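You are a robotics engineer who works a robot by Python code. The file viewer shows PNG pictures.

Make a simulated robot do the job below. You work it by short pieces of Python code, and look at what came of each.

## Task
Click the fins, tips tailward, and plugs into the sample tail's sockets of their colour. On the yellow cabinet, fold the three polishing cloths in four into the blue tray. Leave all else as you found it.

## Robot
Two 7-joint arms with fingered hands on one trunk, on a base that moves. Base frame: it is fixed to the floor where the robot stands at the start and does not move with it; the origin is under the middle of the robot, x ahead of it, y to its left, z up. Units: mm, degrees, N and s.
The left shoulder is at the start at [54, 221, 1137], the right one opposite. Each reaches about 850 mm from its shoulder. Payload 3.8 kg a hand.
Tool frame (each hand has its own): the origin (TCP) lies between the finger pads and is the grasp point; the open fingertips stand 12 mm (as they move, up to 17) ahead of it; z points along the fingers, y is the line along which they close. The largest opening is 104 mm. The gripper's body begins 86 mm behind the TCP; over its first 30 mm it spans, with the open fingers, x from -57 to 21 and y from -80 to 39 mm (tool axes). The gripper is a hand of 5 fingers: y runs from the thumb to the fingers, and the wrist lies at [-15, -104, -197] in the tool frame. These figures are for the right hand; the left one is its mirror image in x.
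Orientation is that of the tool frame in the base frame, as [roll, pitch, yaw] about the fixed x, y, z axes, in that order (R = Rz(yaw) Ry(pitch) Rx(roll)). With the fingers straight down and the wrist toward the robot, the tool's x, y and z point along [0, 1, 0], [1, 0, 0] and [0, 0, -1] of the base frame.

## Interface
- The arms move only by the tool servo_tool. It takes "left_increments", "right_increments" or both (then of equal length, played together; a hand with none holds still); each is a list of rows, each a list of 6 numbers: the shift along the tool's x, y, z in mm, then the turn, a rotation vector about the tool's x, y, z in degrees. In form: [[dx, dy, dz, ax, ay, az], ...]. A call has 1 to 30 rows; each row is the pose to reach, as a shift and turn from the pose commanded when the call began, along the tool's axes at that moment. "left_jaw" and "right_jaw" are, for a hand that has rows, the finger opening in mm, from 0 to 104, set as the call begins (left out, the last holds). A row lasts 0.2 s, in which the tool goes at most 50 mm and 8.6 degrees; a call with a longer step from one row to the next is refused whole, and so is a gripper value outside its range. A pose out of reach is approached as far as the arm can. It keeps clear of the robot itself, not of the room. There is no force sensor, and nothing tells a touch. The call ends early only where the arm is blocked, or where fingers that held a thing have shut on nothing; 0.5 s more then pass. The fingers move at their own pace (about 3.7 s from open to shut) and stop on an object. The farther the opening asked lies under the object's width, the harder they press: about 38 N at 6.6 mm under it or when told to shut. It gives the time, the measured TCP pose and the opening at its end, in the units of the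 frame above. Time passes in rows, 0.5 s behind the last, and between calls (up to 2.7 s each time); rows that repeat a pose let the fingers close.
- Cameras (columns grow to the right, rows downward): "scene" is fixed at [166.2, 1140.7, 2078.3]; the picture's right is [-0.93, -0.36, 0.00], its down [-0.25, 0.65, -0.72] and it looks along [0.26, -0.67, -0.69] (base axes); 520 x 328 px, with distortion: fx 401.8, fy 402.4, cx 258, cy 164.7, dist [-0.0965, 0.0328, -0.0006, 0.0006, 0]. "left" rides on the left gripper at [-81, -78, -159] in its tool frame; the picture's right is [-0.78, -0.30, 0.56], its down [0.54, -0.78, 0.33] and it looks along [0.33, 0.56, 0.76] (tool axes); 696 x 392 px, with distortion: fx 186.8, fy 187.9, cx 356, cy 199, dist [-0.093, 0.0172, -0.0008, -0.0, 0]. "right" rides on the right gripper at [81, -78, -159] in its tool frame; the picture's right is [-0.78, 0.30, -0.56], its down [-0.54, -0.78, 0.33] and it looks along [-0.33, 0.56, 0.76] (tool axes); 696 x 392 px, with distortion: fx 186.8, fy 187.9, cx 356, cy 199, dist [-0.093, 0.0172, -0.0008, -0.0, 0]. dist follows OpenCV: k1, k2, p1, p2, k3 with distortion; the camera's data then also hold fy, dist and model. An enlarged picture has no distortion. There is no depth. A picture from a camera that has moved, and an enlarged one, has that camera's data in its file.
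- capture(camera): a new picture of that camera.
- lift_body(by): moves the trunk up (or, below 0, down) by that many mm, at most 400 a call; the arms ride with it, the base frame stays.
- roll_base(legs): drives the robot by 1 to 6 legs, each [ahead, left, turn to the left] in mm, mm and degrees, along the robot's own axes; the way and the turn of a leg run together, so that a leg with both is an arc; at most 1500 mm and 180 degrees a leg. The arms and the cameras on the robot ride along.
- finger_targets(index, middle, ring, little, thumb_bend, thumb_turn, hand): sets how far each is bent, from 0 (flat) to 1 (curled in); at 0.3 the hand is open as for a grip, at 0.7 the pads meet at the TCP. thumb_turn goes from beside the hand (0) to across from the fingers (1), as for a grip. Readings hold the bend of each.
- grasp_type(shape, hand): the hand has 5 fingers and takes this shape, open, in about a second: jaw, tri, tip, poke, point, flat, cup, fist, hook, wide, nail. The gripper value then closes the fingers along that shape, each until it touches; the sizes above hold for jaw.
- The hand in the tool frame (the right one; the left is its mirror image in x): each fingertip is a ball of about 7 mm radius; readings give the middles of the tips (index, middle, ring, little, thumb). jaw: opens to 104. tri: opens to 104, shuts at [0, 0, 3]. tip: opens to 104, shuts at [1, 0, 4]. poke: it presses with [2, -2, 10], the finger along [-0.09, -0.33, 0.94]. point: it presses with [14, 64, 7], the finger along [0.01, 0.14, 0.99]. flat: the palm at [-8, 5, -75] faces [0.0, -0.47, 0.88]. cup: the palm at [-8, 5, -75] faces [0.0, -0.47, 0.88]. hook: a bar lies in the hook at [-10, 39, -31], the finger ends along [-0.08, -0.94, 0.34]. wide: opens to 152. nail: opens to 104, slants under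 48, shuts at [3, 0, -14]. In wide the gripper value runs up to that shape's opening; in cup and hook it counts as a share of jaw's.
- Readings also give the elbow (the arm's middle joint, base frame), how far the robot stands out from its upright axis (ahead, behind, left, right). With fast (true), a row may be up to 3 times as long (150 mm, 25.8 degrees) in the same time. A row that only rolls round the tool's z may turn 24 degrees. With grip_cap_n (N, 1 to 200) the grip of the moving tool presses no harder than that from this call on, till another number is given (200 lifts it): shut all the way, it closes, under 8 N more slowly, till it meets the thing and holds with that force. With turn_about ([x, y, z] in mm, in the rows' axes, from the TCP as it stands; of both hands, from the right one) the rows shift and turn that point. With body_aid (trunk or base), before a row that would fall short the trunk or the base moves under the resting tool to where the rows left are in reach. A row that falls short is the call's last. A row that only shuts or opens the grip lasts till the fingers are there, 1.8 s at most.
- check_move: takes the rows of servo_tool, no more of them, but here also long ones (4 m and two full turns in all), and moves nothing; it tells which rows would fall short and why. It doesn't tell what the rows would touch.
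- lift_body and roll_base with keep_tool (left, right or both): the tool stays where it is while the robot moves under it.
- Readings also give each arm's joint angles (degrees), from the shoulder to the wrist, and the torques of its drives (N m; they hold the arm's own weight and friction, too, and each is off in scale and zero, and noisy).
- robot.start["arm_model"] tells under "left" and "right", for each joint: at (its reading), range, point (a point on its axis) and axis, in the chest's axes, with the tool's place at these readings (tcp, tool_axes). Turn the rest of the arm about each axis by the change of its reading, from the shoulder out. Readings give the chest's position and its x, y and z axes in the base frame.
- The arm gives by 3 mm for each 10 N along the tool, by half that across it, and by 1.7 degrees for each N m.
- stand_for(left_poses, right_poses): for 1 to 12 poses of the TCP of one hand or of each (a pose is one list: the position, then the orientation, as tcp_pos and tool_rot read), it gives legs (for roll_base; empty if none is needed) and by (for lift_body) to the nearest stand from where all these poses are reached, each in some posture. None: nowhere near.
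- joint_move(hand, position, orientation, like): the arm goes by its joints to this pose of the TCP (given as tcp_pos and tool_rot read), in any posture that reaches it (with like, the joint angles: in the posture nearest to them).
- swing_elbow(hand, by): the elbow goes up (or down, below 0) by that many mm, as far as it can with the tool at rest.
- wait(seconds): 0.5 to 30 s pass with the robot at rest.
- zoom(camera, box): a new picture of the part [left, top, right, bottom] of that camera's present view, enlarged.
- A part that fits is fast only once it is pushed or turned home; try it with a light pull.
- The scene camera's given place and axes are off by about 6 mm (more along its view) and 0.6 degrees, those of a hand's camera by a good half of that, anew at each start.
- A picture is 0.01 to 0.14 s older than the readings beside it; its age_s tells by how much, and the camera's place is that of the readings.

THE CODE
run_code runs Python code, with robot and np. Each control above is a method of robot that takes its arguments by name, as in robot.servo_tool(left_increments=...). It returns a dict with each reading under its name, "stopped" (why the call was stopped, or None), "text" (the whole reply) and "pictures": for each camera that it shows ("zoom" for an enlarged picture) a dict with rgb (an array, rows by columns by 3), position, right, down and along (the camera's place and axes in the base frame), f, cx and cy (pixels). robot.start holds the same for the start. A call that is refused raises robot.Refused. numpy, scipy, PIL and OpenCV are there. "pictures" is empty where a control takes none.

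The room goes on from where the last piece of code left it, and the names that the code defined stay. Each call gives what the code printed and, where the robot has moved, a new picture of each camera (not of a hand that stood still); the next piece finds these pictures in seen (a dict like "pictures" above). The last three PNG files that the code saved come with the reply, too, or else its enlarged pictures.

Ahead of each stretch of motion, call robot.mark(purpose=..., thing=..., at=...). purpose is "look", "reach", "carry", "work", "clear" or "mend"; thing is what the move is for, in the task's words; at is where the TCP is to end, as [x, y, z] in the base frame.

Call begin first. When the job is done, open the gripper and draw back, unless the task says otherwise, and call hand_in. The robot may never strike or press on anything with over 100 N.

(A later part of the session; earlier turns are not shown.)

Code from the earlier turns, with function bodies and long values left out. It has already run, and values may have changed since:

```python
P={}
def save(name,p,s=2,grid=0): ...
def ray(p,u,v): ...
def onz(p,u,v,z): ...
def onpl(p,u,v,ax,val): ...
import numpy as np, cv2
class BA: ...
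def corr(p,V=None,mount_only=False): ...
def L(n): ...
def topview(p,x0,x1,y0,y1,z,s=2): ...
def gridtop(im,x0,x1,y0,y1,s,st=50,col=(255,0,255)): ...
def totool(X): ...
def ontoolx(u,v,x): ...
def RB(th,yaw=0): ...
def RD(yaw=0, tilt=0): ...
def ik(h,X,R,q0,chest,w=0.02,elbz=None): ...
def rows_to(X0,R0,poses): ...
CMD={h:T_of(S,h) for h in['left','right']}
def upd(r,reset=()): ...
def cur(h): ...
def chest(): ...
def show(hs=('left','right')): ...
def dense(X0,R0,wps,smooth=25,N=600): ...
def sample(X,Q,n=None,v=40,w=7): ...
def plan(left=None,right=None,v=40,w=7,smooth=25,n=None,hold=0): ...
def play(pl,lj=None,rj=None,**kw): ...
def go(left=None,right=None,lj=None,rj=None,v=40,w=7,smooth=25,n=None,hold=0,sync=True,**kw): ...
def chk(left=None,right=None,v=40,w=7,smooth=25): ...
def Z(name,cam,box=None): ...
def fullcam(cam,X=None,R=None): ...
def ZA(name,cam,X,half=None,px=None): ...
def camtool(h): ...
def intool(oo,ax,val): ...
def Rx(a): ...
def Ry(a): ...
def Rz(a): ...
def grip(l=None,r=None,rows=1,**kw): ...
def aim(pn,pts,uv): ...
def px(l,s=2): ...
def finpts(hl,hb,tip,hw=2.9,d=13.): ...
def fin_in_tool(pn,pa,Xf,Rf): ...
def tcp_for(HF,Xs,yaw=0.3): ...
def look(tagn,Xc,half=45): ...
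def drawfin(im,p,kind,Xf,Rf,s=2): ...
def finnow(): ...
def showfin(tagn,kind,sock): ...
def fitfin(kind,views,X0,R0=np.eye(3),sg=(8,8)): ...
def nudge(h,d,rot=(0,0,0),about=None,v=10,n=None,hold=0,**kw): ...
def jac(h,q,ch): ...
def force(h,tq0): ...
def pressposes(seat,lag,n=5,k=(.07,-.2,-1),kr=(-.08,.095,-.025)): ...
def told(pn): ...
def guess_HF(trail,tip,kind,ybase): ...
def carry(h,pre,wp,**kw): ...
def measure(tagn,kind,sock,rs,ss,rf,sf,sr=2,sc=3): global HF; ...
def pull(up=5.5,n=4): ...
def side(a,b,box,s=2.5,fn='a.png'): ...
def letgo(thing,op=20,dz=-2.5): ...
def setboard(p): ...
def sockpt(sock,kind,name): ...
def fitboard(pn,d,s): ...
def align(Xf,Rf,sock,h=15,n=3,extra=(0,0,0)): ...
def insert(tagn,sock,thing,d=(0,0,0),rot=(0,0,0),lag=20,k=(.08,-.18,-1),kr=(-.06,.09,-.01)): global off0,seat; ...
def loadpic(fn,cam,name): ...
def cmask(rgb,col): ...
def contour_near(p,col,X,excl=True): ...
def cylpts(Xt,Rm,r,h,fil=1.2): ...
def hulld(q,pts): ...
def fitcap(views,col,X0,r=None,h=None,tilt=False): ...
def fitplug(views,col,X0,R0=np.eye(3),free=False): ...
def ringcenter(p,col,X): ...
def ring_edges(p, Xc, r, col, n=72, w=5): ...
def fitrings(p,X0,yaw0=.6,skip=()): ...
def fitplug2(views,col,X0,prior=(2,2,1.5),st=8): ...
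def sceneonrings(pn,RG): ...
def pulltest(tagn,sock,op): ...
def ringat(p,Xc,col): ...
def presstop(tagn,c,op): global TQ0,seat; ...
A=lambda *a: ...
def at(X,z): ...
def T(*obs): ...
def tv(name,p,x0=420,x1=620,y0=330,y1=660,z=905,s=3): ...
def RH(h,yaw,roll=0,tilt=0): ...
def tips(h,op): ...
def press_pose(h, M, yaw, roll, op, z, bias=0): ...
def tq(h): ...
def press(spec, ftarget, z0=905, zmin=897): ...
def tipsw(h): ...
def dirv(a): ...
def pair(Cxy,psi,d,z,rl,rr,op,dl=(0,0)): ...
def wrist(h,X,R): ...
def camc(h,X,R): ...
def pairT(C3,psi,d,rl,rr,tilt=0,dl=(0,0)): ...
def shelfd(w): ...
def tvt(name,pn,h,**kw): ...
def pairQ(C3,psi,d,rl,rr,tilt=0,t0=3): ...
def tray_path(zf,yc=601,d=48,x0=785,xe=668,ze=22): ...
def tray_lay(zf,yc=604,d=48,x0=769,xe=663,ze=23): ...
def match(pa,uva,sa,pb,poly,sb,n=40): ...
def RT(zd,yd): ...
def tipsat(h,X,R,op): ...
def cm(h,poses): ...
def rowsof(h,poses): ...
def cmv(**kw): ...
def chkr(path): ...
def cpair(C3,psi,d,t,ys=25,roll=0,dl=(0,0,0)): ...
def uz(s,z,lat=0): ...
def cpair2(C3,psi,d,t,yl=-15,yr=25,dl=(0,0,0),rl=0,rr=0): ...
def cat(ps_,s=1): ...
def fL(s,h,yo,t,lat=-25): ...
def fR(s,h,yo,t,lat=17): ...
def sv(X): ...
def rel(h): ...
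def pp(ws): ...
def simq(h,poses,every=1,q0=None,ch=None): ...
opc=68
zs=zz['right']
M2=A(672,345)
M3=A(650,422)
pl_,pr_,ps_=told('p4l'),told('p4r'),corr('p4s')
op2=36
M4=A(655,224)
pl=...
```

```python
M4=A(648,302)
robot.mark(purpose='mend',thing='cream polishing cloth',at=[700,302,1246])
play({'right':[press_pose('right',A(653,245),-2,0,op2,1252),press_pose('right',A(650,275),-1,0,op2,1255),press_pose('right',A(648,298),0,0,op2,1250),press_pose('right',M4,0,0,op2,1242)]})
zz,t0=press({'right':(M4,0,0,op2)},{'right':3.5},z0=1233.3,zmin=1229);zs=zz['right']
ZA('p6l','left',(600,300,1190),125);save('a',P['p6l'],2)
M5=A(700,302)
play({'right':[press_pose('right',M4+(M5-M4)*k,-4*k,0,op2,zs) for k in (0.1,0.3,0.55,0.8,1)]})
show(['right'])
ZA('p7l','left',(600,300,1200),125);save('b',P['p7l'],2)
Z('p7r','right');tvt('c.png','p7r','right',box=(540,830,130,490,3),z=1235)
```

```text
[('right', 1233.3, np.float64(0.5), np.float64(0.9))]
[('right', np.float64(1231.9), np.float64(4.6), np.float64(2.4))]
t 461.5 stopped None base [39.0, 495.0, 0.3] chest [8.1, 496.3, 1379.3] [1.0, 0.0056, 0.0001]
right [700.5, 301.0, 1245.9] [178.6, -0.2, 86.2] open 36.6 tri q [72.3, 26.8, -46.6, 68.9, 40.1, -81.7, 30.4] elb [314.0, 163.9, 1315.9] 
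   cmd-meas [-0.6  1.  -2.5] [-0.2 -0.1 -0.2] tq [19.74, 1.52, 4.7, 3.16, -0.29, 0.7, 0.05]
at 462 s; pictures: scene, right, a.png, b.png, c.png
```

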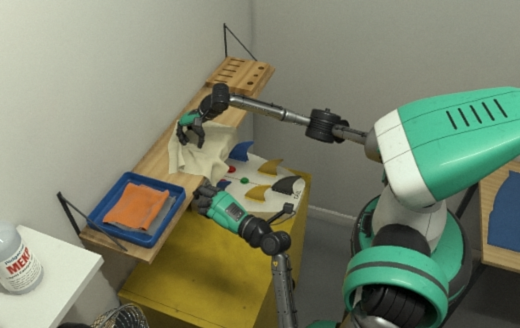

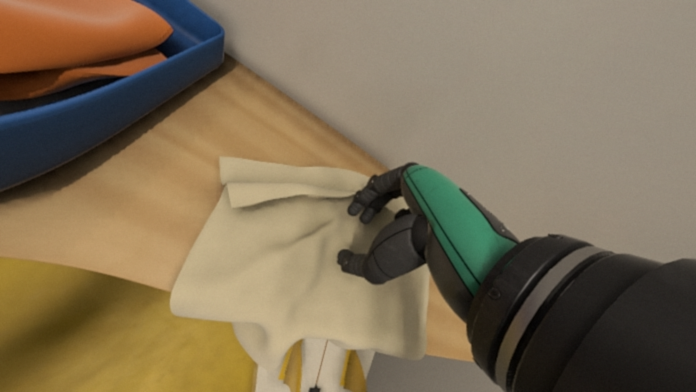

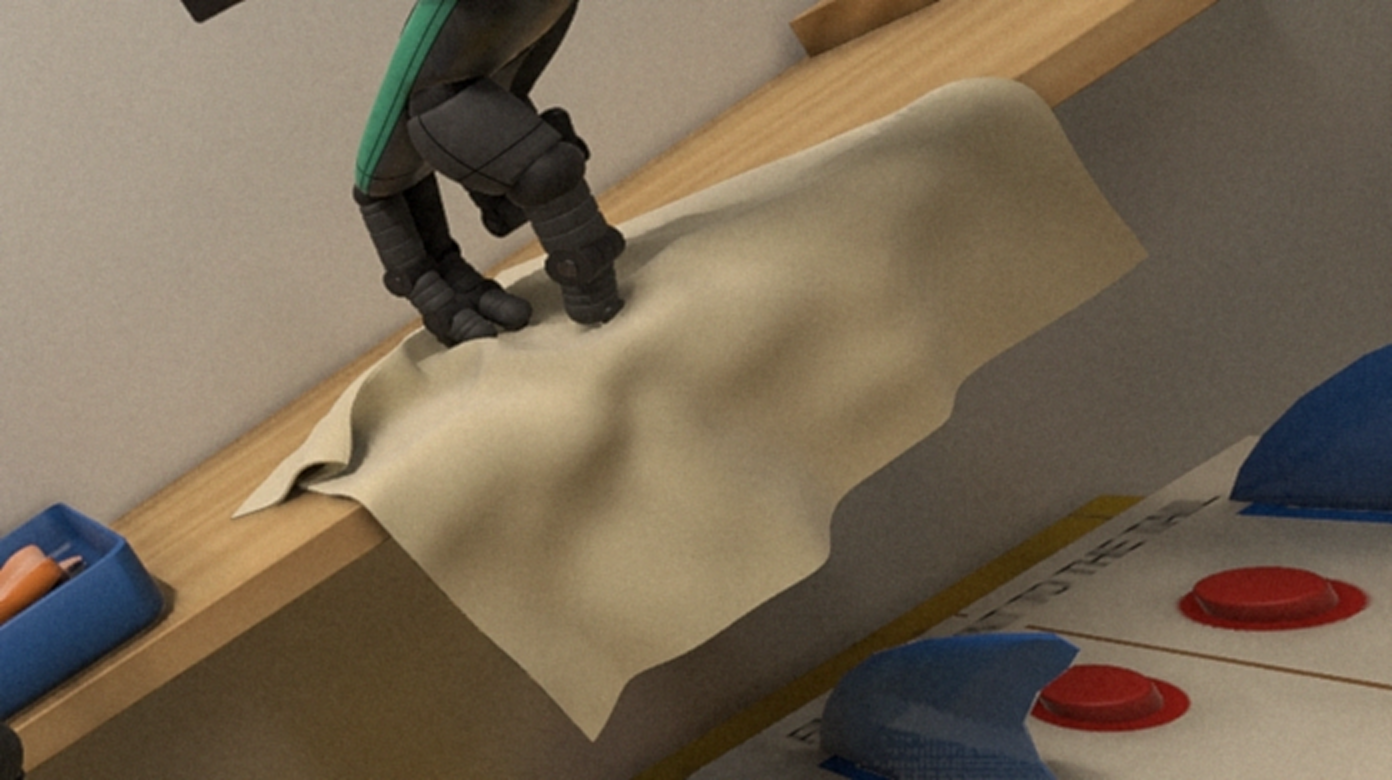

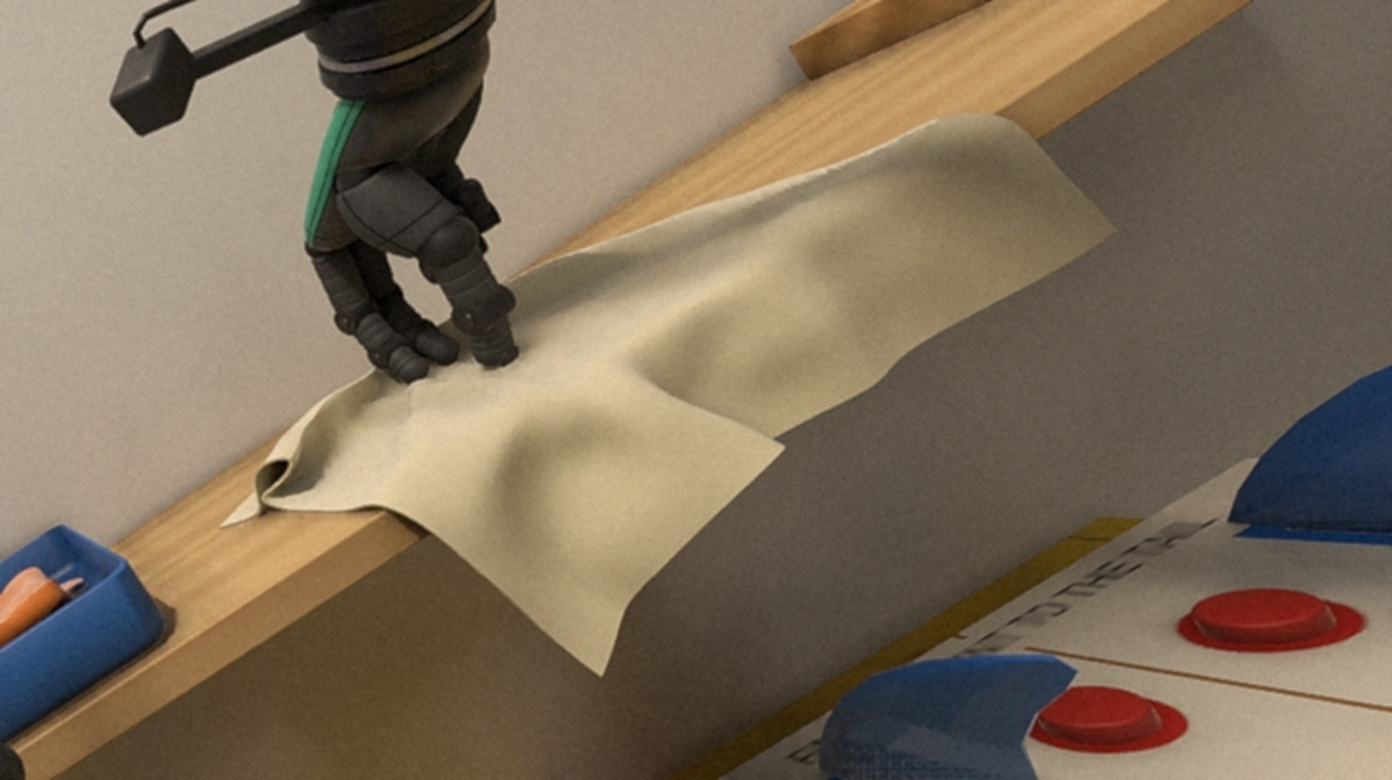

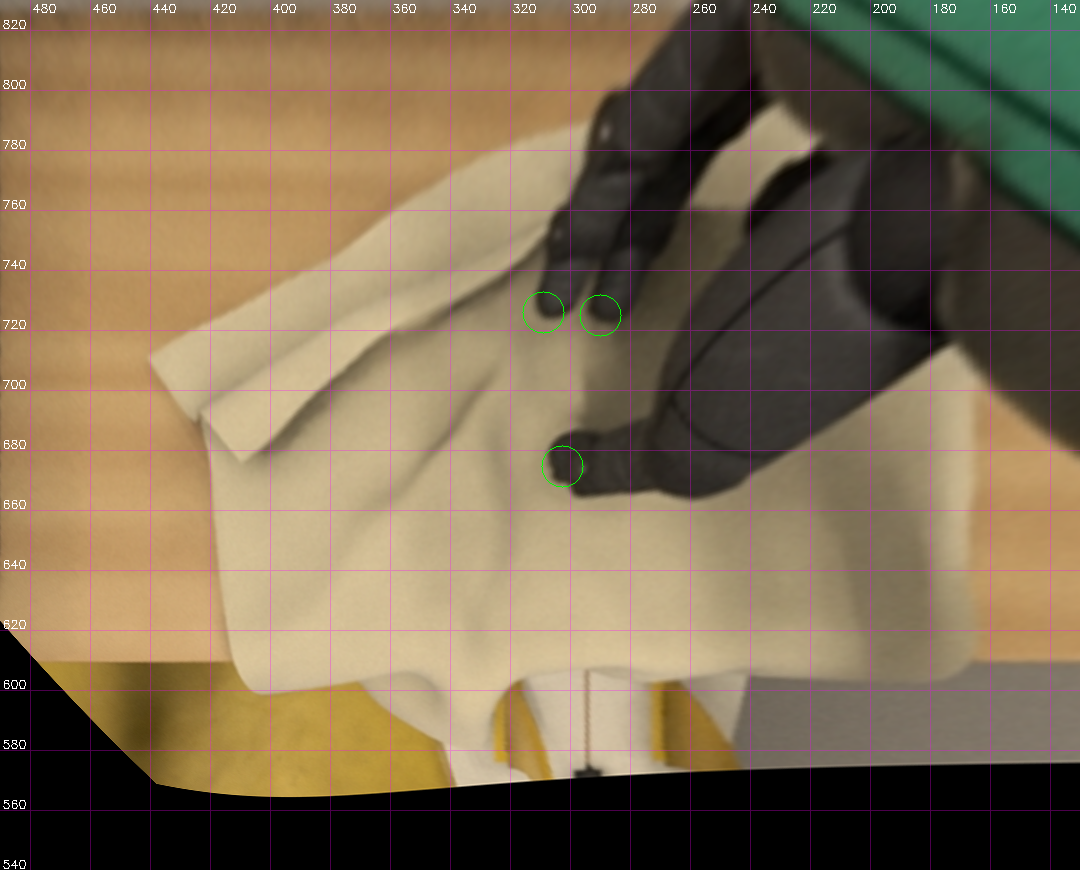

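```python
ML=A(649,398);MR=A(649,192);ro=12
pl=plan(left=[(A(570,480,1305),RH('left',-8,6,28)),press_pose('left',A(640,405),0,ro,op2,1278),press_pose('left',ML,0,ro,op2,1243)],
        right=[press_pose('right',A(699,300),-4,0,op2,1262),press_pose('right',A(675,240),-2,8,op2,1275),press_pose('right',A(651,196),0,ro,op2,1264),press_pose('right',MR,0,ro,op2,1243)],v=32,w=6.5,smooth=18)
print(len(pl['left']),[round(np.linalg.norm(camc('left',*a)-camc('right',*b))) for a,b in zip(pl['left'],pl['right'])],cmv(left=pl['left'],right=pl['right'])[:60])
simq('left',pl['left'],4)
robot.mark(purpose='mend',thing='cream polishing cloth',at=[712,410,1246])
play(pl,lj=op2);show()
Z('p8r','right');Z('p8l','left');tvt('c.png','p8r','right',box=(540,830,130,490,3),z=1235);tvt('b.png','p8l','left',box=(540,830,130,490,3),z=1235)
ZA('p8s','scene',(620,300,1200),150);save('a',P['p8s'],2)
```

```text
11 [330, 304, 274, 242, 209, 177, 147, 124, 110, 110, 110] every row is in reach
left fingertips at the last pose, as n
l [ 522.  558. 1301.] [ 24.  29. -32. 137.  -5. -63.  40.] 0.0 elb [ 175.  846. 1149.] wr [ 316.  627. 1351.]
l [ 573.  478. 1304.] [ 46.   5. -37. 112.   2. -88.  39.] 0.0 elb [ 275.  728. 1195.] wr [ 396.  531. 1429.]
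l [ 639.  407. 1283.] [ 64. -12. -31.  69.   9. -89.  41.] 0.0 elb [ 312.  641. 1281.] wr [ 519.  461. 1463.]
l [ 649.  399. 1255.] [ 64. -13. -32.  65.   9. -85.  42.] 0.0 elb [ 310.  636. 1278.] wr [ 532.  453. 1438.]
t 465.0 stopped None base [39.0, 495.0, 0.3] chest [8.9, 496.2, 1379.7] [1.0, 0.0056, -0.0005]
left [649.7, 399.1, 1256.2] [176.2, 12.1, 90.0] open 34.9 tri q [73.7, -2.3, -52.3, 64.9, 30.1, -81.1, 54.3] elb [331.9, 684.1, 1315.8] 
   cmd-meas [-0.9 -0.4 -0.9] [ 0.1  0.1 -0. ] tq [16.9, -2.33, 4.68, 3.45, -0.6, 0.53, 0.01]
right [650.8, 189.8, 1255.3] [176.1, -12.0, 90.0] open 36.0 tri q [59.4, 47.6, -32.4, 82.4, 59.3, -76.2, 21.7] elb [242.9, 72.1, 1295.0] 
   cmd-meas [-2.   1.5  0. ] [-0.   0.2  0. ] tq [20.06, 3.24, 6.72, 3.3, 0.1, 0.7, 0.02]
at 465 s; pictures: scene, right, left, c.png, b.png, a.png
```

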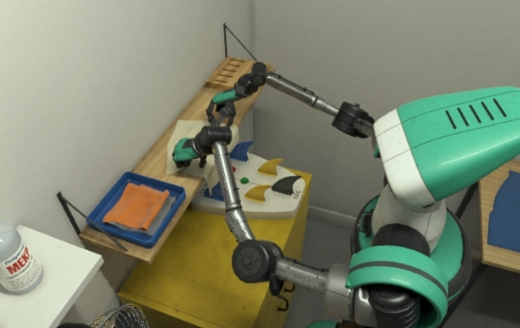

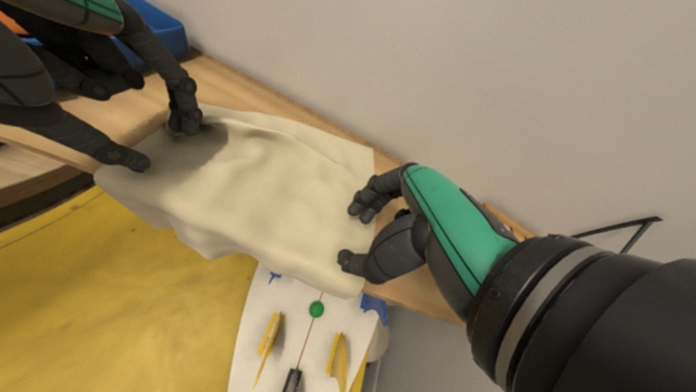

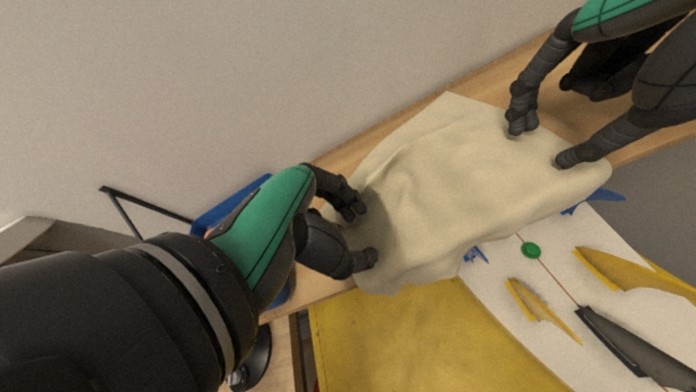

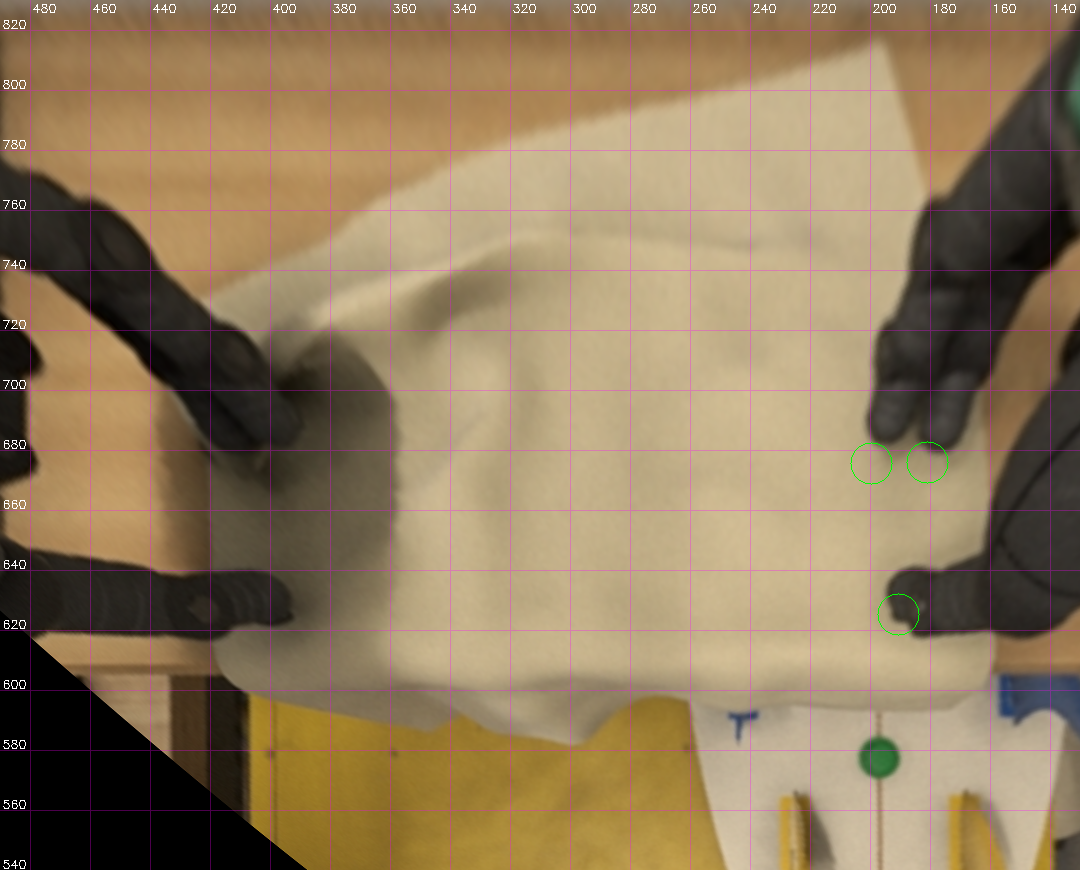

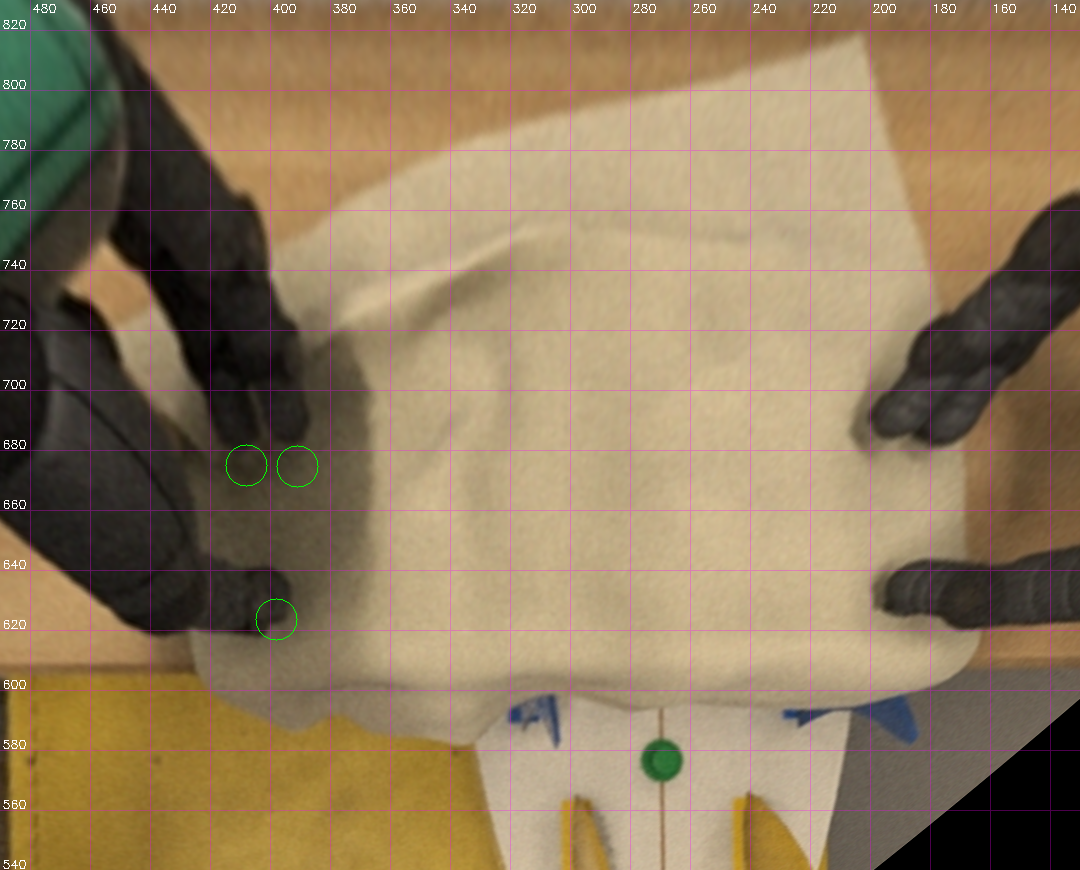

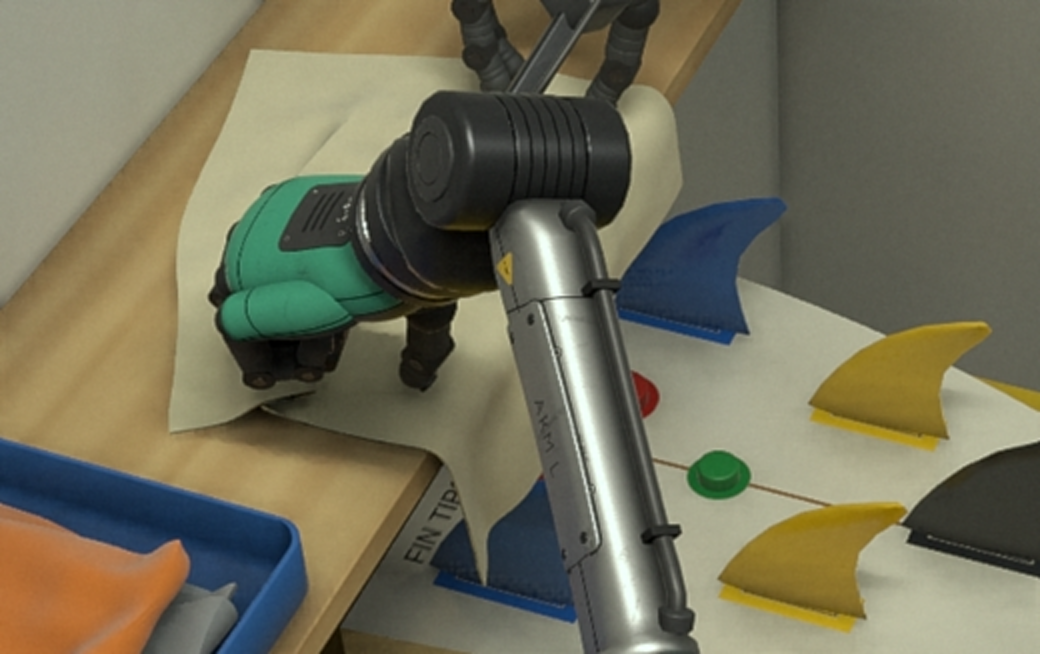

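```python
ps_=corr('p8s')
print('B',onpl(ps_,*px((485,586),2),0,601),'A',onpl(ps_,*px((683,190),2),0,604))
ML=A(649,402);MR=A(649,190)
zz,t0=press({'left':(ML,0,ro,op2),'right':(MR,0,ro,op2)},{'left':3.5,'right':3.5},z0=1233,zmin=1228)
ML2=A(712,406);MR2=A(680,187)
ks=(0.08,0.25,0.45,0.65,0.85,1)
play({'left':[press_pose('left',ML+(ML2-ML)*k,0,ro,op2,zz['left']) for k in ks],'right':[press_pose('right',MR+(MR2-MR)*k,0,ro,op2,zz['right']) for k in ks]})
show()
Z('p9r','right');Z('p9l','left');tvt('c.png','p9r','right',box=(540,830,130,490,3),z=1235);tvt('b.png','p9l','left',box=(540,830,130,490,3),z=1235)
ZA('p9s','scene',(620,300,1200),150);save('a',P['p9s'],2)
```

```text
B [ 601.   397.4 1129.4] A [ 604.   145.2 1163.1]
[('left', 1233, np.float64(1.6), np.float64(2.6)), ('right', 1233, np.float64(3.2), np.float64(1.7))]
t 467.7 stopped None base [39.0, 495.0, 0.3] chest [8.2, 496.0, 1379.5] [1.0, 0.0056, 0.0001]
left [712.2, 407.0, 1247.5] [176.2, 12.0, 89.9] open 33.0 tri q [86.8, -7.6, -66.3, 36.6, 48.3, -64.2, 48.2] elb [333.9, 652.9, 1376.0] 
   cmd-meas [-0.4 -0.3 -2.2] [0.  0.1 0.1] tq [16.7, 0.32, 3.56, 2.44, -0.45, 0.45, 0.06]
right [680.6, 185.4, 1247.1] [176.5, -12.1, 89.9] open 35.4 tri q [63.6, 42.4, -34.3, 71.8, 57.9, -74.2, 16.9] elb [265.0, 92.0, 1301.2] 
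   cmd-meas [-0.8  0.9 -1.8] [-0.1 -0.2  0.1] tq [18.36, 3.2, 5.22, 3.64, -0.05, 0.77, -0.01]
at 469 s; pictures: scene, right, left, c.png, b.png, a.png
```

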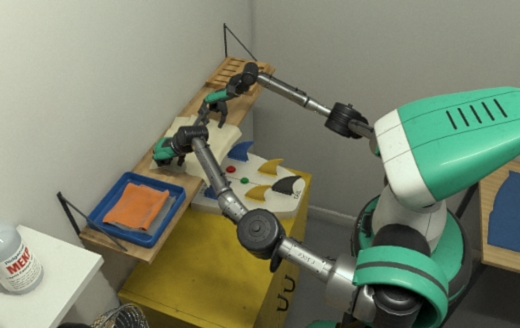

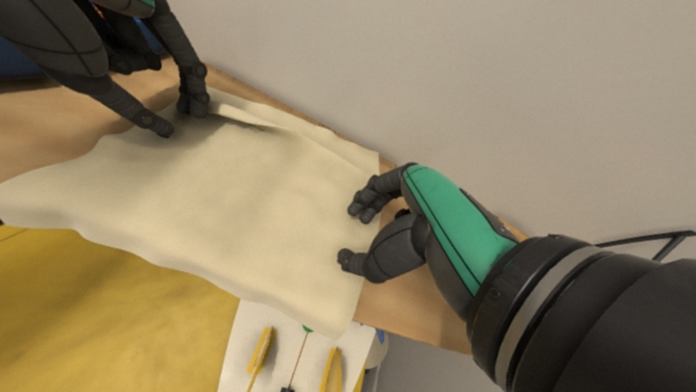

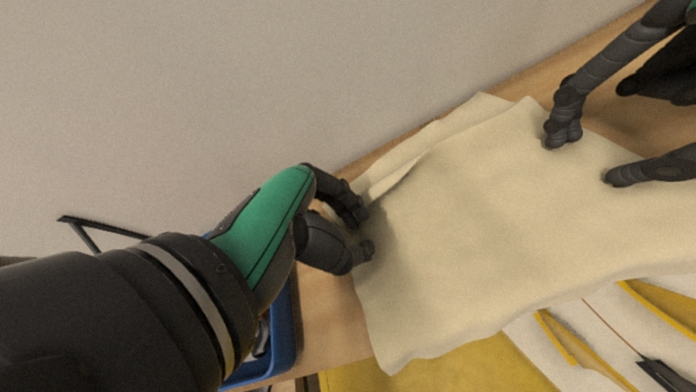

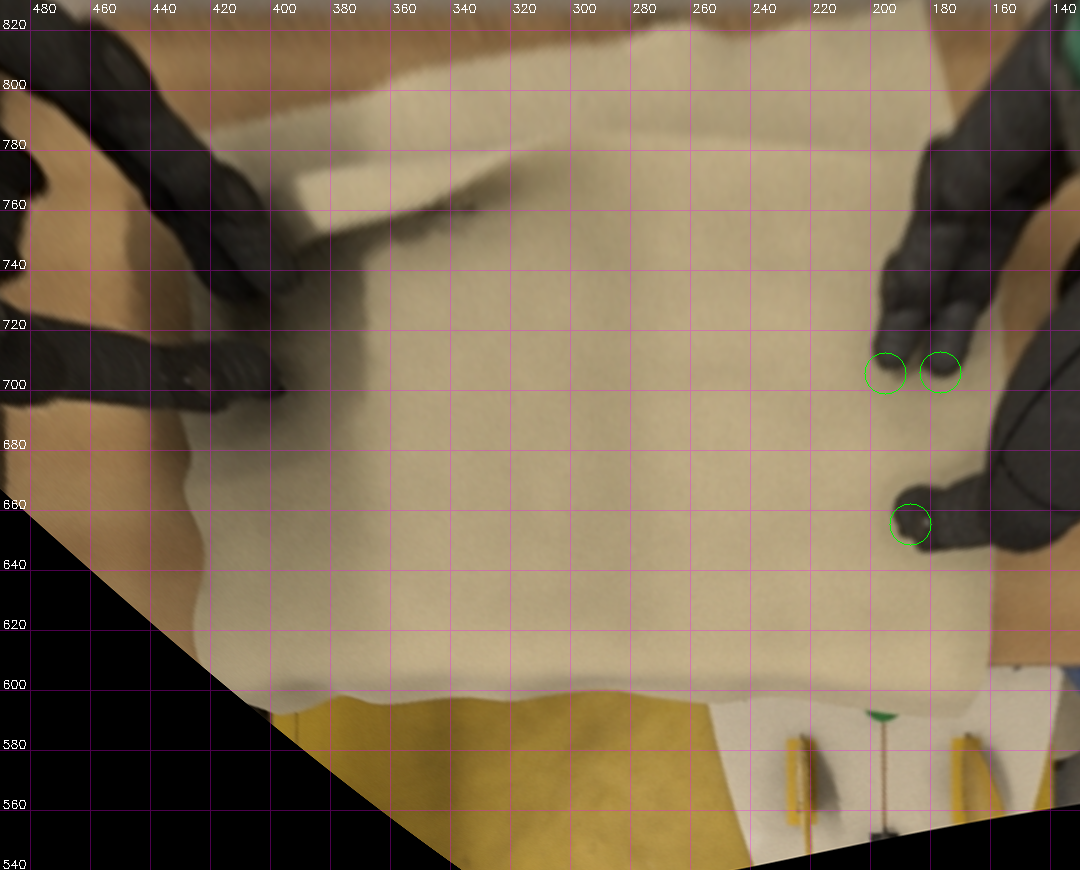

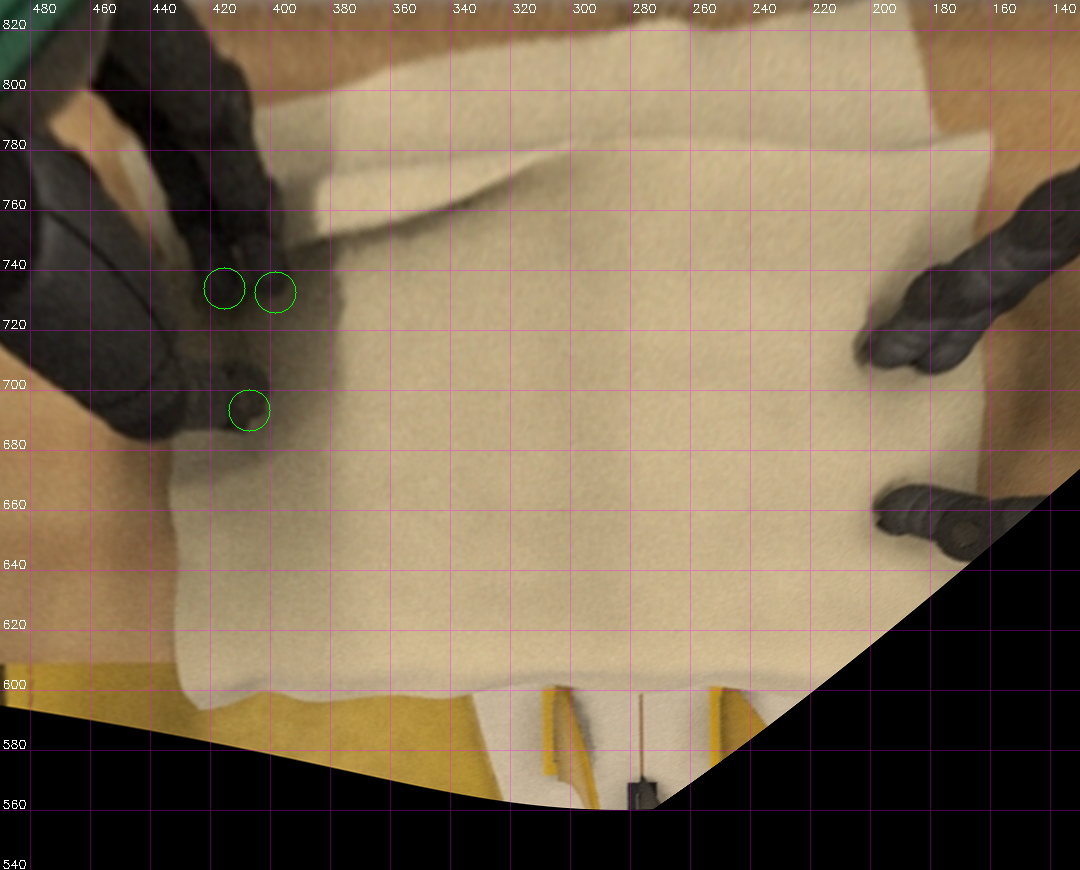

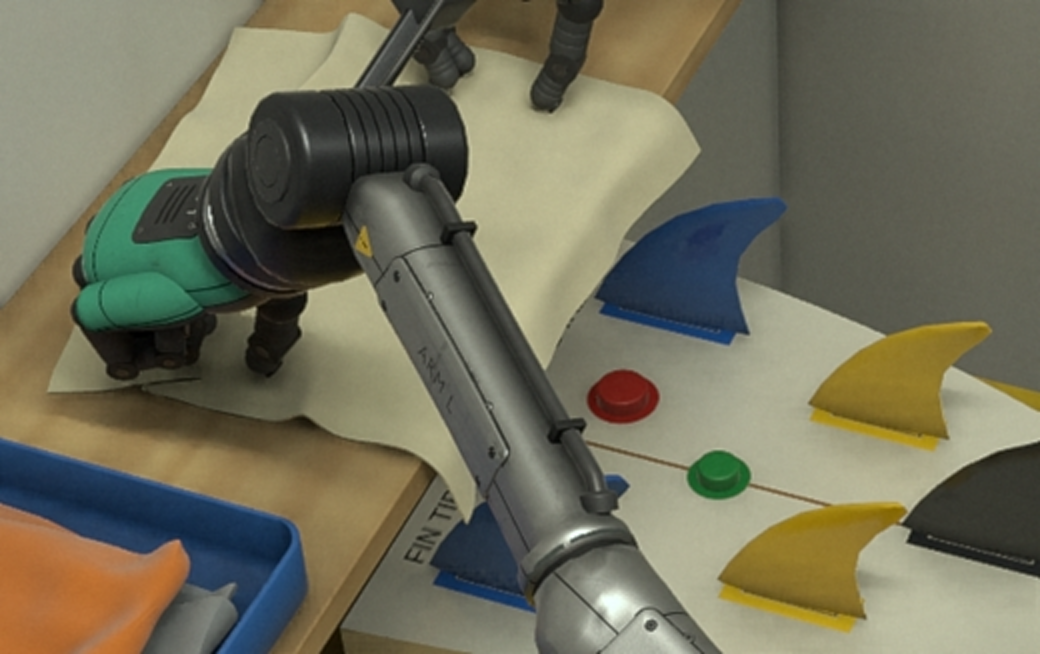

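```python
pl_,pr_,ps_=told('p9l'),told('p9r'),corr('p9s')
print('B',T((ps_,(467,523),2),(pl_,(390,376),1)),onpl(ps_,*px((467,523),2),0,597))
print('A',T((ps_,(700,152),2),(pr_,(335,345),1)),onpl(ps_,*px((700,152),2),0,595))
ML3=A(733,407);MR3=A(695,187)
ks=(0.2,0.6,1)
pl={'left':[press_pose('left',ML2+(ML3-ML2)*k,0,ro,op2,zz['left']) for k in ks],'right':[press_pose('right',MR2+(MR3-MR2)*k,0,ro,op2,zz['right']) for k in ks]}
print(cmv(**pl)[:200])
```

```text
B (array([ 587.9,  430.9, 1209.9]), [1.5, 1.5]) [ 597.   412.5 1188.2]
A (array([ 585.9,  160.3, 1205.4]), [1.2, 1.2]) [ 595.   142.1 1188.2]
left hand would fall short: row 3 (row 3: the arm is stretched; short by 3.0 mm and 0.0 degrees; no clear posture reaches the last pose from here; it does with the base 100.0 mm ahead and 0.0 to the l
at 469 s; pictures: scene
```

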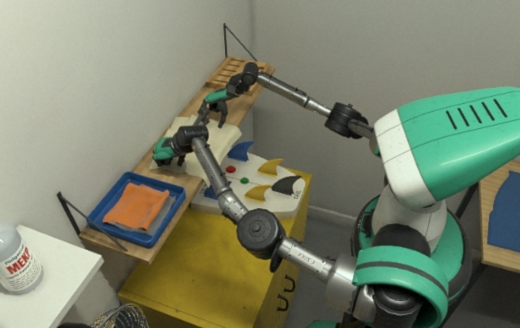

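```python
ML3=A(726,408);MR3=A(697,187)
pl={'left':[press_pose('left',ML2+(ML3-ML2)*k,0,ro,op2,zz['left']) for k in ks],'right':[press_pose('right',MR2+(MR3-MR2)*k,0,ro,op2,zz['right']) for k in ks]}
t_=cmv(**pl);print(t_[:150])
if t_.startswith('every'):
    play(pl);show()
    Z('q1r','right');Z('q1l','left');tvt('c.png','q1r','right',box=(540,830,130,490,3),z=1235);tvt('b.png','q1l','left',box=(540,830,130,490,3),z=1235)
    ZA('q1s','scene',(620,300,1200),150);save('a',P['q1s'],2)
```

```text
every row is in reach
left fingertips at the last pose, as now bent (base frame): [[744.0, 401.0, 1245.0], [744.0, 418.0, 1243.0], [717.0, 446.0, 1298
t 470.1 stopped None base [38.9, 495.0, 0.3] chest [7.4, 496.4, 1378.9] [1.0, 0.0056, 0.0006]
left [725.3, 409.6, 1247.9] [176.2, 12.0, 89.9] open 21.9 tri q [90.3, -12.7, -69.1, 24.0, 54.5, -59.5, 42.8] elb [326.9, 628.1, 1391.0] 
   cmd-meas [ 0.5 -0.9 -2.6] [0.  0.1 0.1] tq [17.12, 0.62, 2.78, 1.43, -0.43, 0.47, -0.05]
right [696.9, 185.0, 1247.3] [176.5, -12.0, 89.9] open 37.1 tri q [66.6, 39.3, -35.1, 65.4, 57.1, -73.3, 14.1] elb [278.0, 105.1, 1306.9] 
   cmd-meas [-0.1  1.3 -2. ] [-0.  -0.2  0.1] tq [18.94, 2.97, 4.68, 3.64, -0.04, 0.78, -0.01]
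at 470 s; pictures: scene, right, left, c.png, b.png, a.png
```

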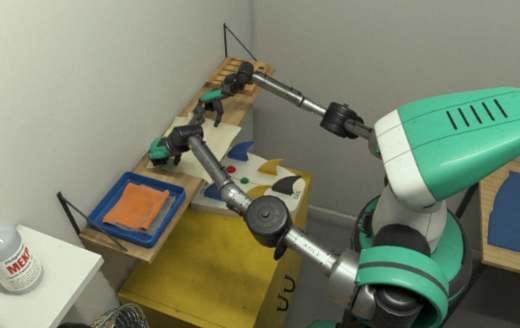

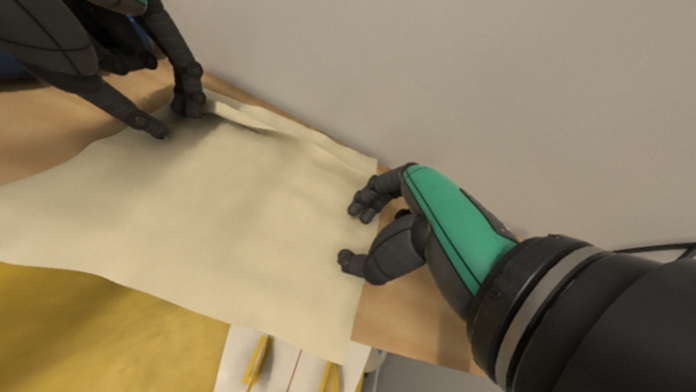

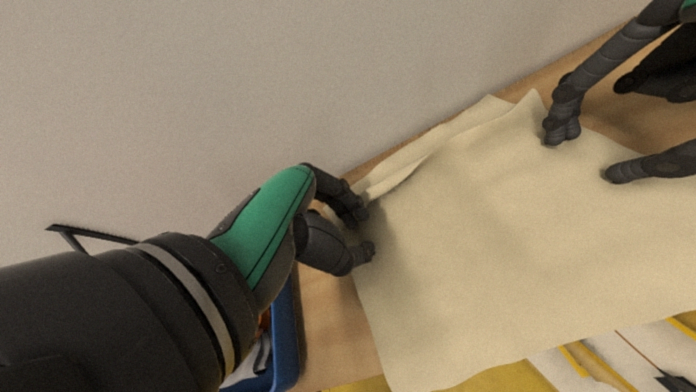

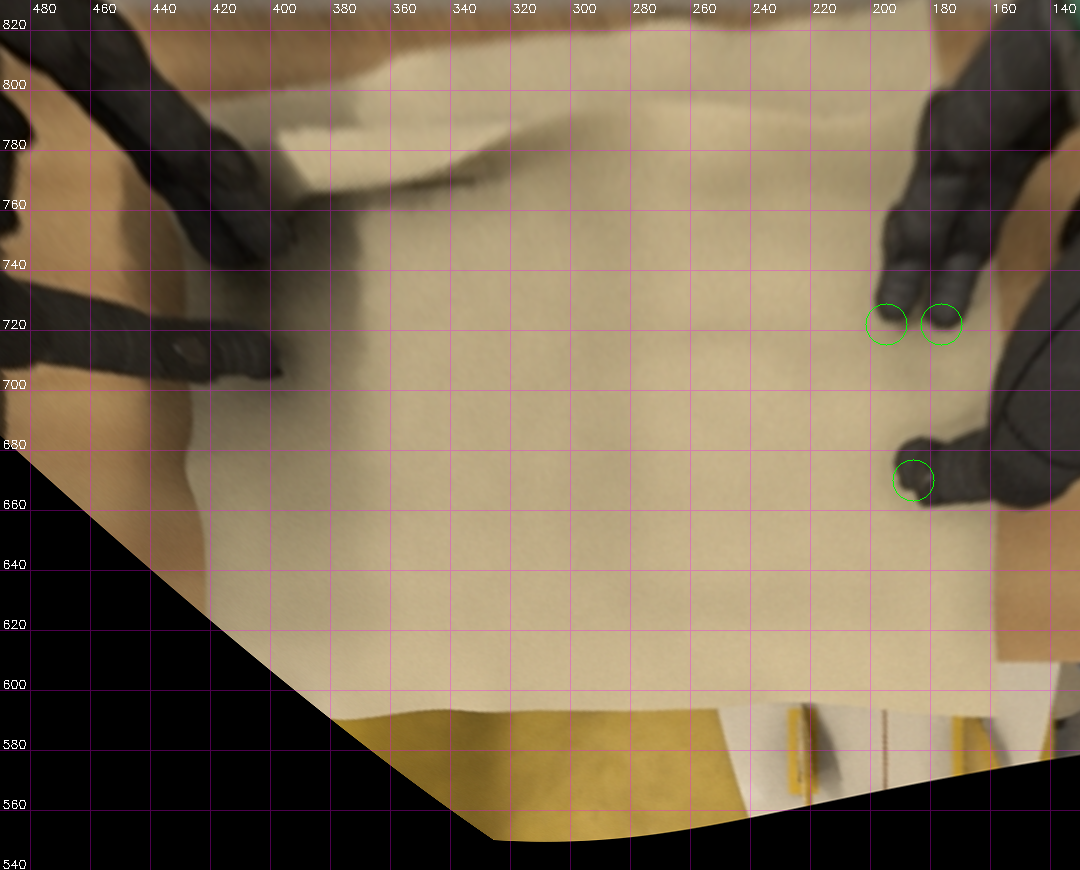

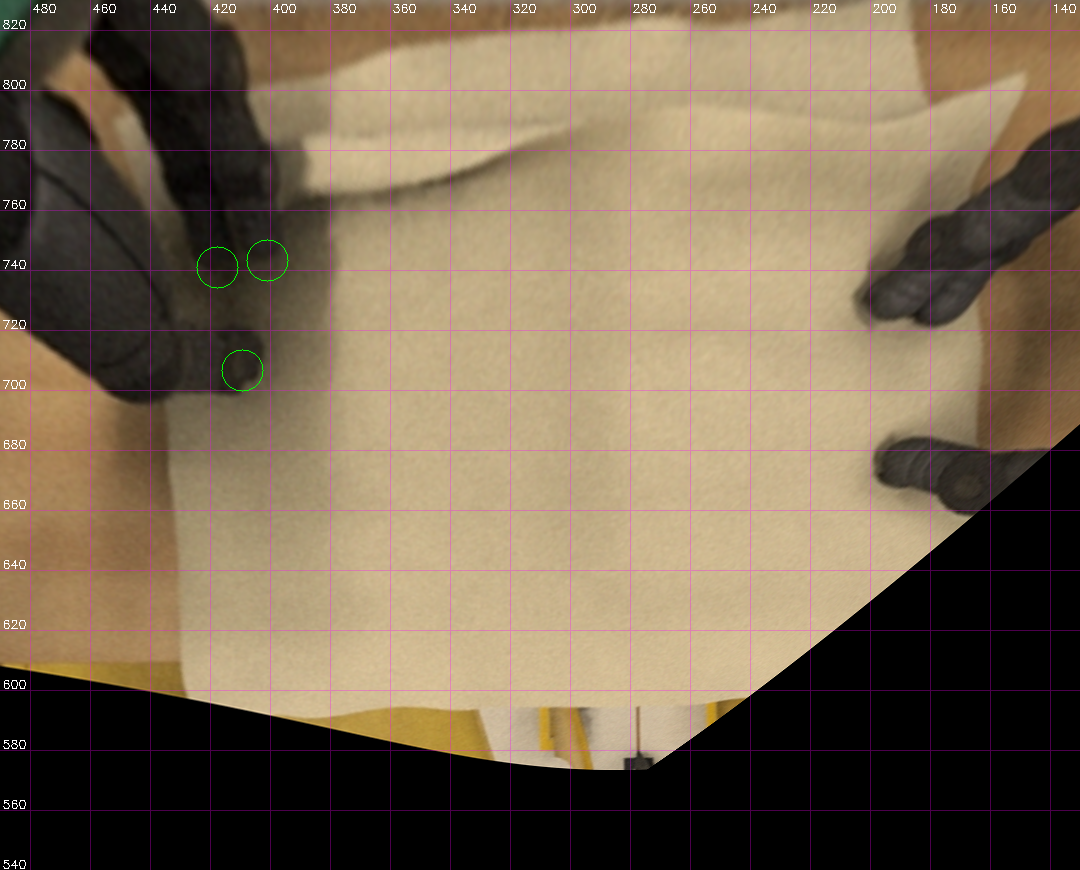

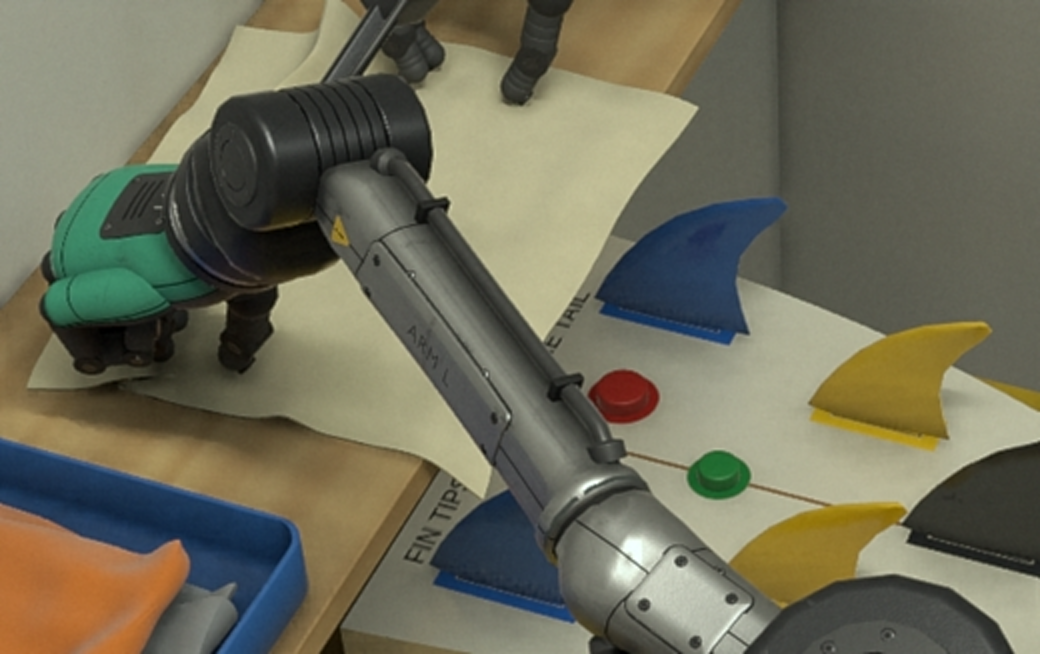

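```python
RLp,RRp=RD(-15,68),RD(8,68)
preL=A(552,426,1236);preR=A(550,165,1236)
up=A(0,0,85)
Xl,Rl=CMD['left'];Xr,Rr=CMD['right']
pl=plan(left=[(Xl+A(-6,3,14),Rl),(A(690,415,1295),RH('left',-3,9,12)),(A(610,424,1322),RH('left',-10,4,42)),(preL+up,RLp)],
        right=[(Xr+A(-2,0,14),Rr),(A(670,182,1295),RH('right',2,9,12)),(A(605,172,1322),RH('right',5,4,42)),(preR+up,RRp)],v=30,w=7,smooth=12)
print(len(pl['left']),[round(np.linalg.norm(camc('left',*a)-camc('right',*b))) for a,b in zip(pl['left'],pl['right'])],cmv(left=pl['left'],right=pl['right'])[:100])
ql=simq('left',pl['left'],3);qr=simq('right',pl['right'],3)
print(chest())
```

```text
12 [129, 127, 125, 128, 131, 135, 140, 147, 154, 162, 168, 170] every row is in reach
left fingertips at the last pose, as now bent (base frame): [[560.0, 416.0, 13
l [ 718.  411. 1259.] [ 90.  -8. -70.  33.  53. -62.  47.] 0.0 elb [ 331.  650. 1388.] wr [ 599.  465. 1440.]
l [ 665.  418. 1303.] [ 87.  11. -75.  77.  36. -69.  68.] 0.0 elb [ 338.  746. 1373.] wr [ 501.  468. 1445.]
l [ 612.  424. 1321.] [ 84.  21. -80. 102.  11. -72.  81.] 0.0 elb [ 328.  795. 1353.] wr [ 411.  480. 1399.]
l [ 567.  425. 1321.] [ 78.  26. -89. 115. -19. -75.  93.] 0.0 elb [ 315.  820. 1325.] wr [ 355.  493. 1325.]
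l [ 552.  426. 1321.] [ 77.  27. -92. 117. -30. -76.  96.] 0.0 elb [ 312.  825. 1316.] wr [ 342.  498. 1298.]
r [ 692.  186. 1260.] [ 66.  40. -35.  68.  57. -74.  15.] 0.0 elb [ 273.  100. 1308.] wr [ 572.  133. 1441.]
r [ 649.  179. 1304.] [ 51.  55. -27.  96.  54. -63.  24.] 0.0 elb [ 205.   44. 1289.] wr [ 481.  135. 1444.]
r [ 606.  172. 1321.] [ 21.  68.  -7. 116.  39. -41.  39.] 0.0 elb [ 118.    7. 1282.] wr [ 400.  133. 1398.]
r [ 564.  167. 1321.] [ -8.  50.  17. 125.  22. -21.  34.] 0.0 elb [  52.   45. 1197.] wr [ 346.  123. 1325.]
r [ 550.  165. 1321.] [-13.  44.  19. 126.  19. -12.  31.] 0.0 elb [  31.   64. 1176.] wr [ 333.  119. 1298.]
(array([   7.4,  496.4, 1378.9]), array([[ 1.  , -0.01, -0.  ],
       [ 0.01,  1.  ,  0.  ],
       [ 0.  , -0.  ,  1.  ]]))
at 470 s; pictures: scene
```

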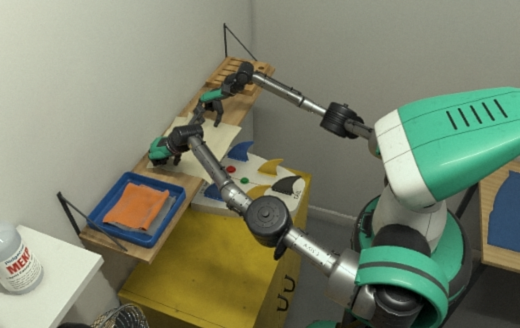

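```python
RLp,RRp=RD(-15,68),RD(5,65)
pl=plan(left=[(Xl+A(-4,2,14),Rl),(A(690,415,1295),RH('left',-3,9,12)),(A(610,424,1322),RH('left',-10,4,42)),(preL+up,RLp)],
        right=[(Xr+A(-2,0,14),Rr),(A(670,182,1295),RH('right',1,9,12)),(A(605,172,1322),RH('right',3,4,42)),(preR+up,RRp)],v=30,w=7,smooth=12)
robot.mark(purpose='reach',thing='cream polishing cloth',at=[600,172,1237])
# first two rows rise off the cloth; the fingers open after that
play({h:p[:1] for h,p in pl.items()});play({h:p[1:] for h,p in pl.items()},lj=46,rj=46)
show()
```

```text
t 473.9 stopped None base [39.0, 495.0, 0.3] chest [8.7, 496.2, 1380.6] [1.0, 0.0055, -0.0005]
left [552.7, 426.2, 1322.4] [111.9, 0.0, 75.0] open 46.2 tri q [87.6, 25.9, -101.9, 116.9, -25.4, -80.0, 103.9] elb [321.9, 820.9, 1363.1] 
   cmd-meas [-0.7 -0.2 -1.4] [ 0.   0.1 -0. ] tq [12.95, -0.59, 8.09, 0.44, -1.51, -0.23, 0.05]
right [551.6, 163.2, 1321.7] [115.1, -0.2, 95.0] open 46.1 tri q [-15.3, 50.9, 18.8, 128.5, -0.6, -18.1, 55.0] elb [32.1, 42.9, 1202.9] 
   cmd-meas [-1.6  1.8 -0.7] [-0.2 -0.1 -0. ] tq [7.36, 6.95, 6.75, 4.16, -0.08, 0.72, 0.05]
at 474 s; pictures: scene, right, left
```

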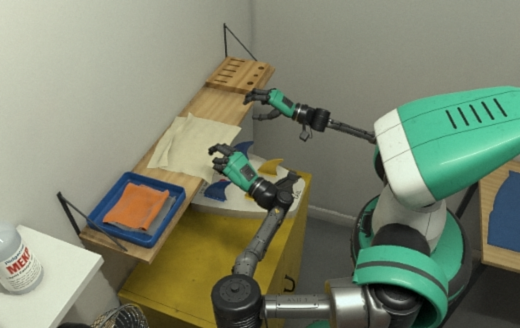

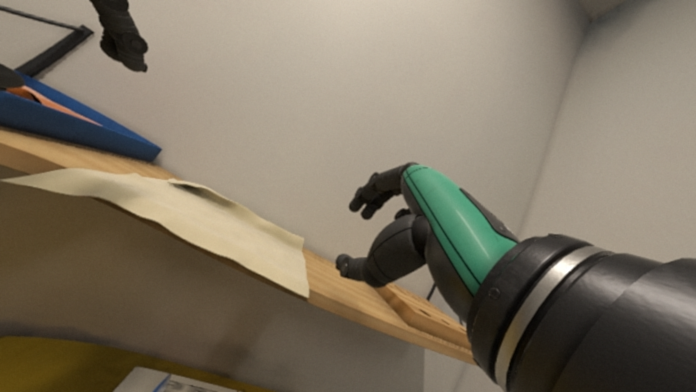

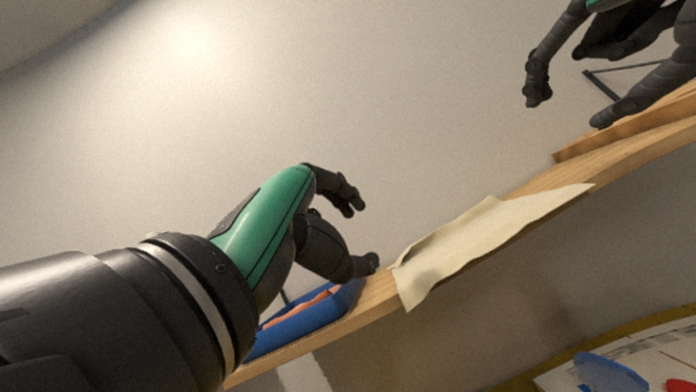

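```python
ZA('q2l','left',(590,300,1230),130);ZA('q2r','right',(590,280,1230),130);ZA('q2s','scene',(620,300,1230),130)
save('a',P['q2s'],2);save('b',P['q2l'],2);save('c',P['q2r'],2)
Z('q2L','left');Z('q2R','right')
print('B',T((told('q2L'),(408,312),1),(told('q2R'),(2,179),1)),'A',T((told('q2L'),(595,184),1),(told('q2R'),(309,298),1)))
```

```text
B (array([ 586.1,  427.8, 1218.1]), [2.9, 2.9]) A (array([ 606.6,  153.8, 1226.9]), [3.0, 3.0])
at 474 s; pictures: a.png, b.png, c.png
```

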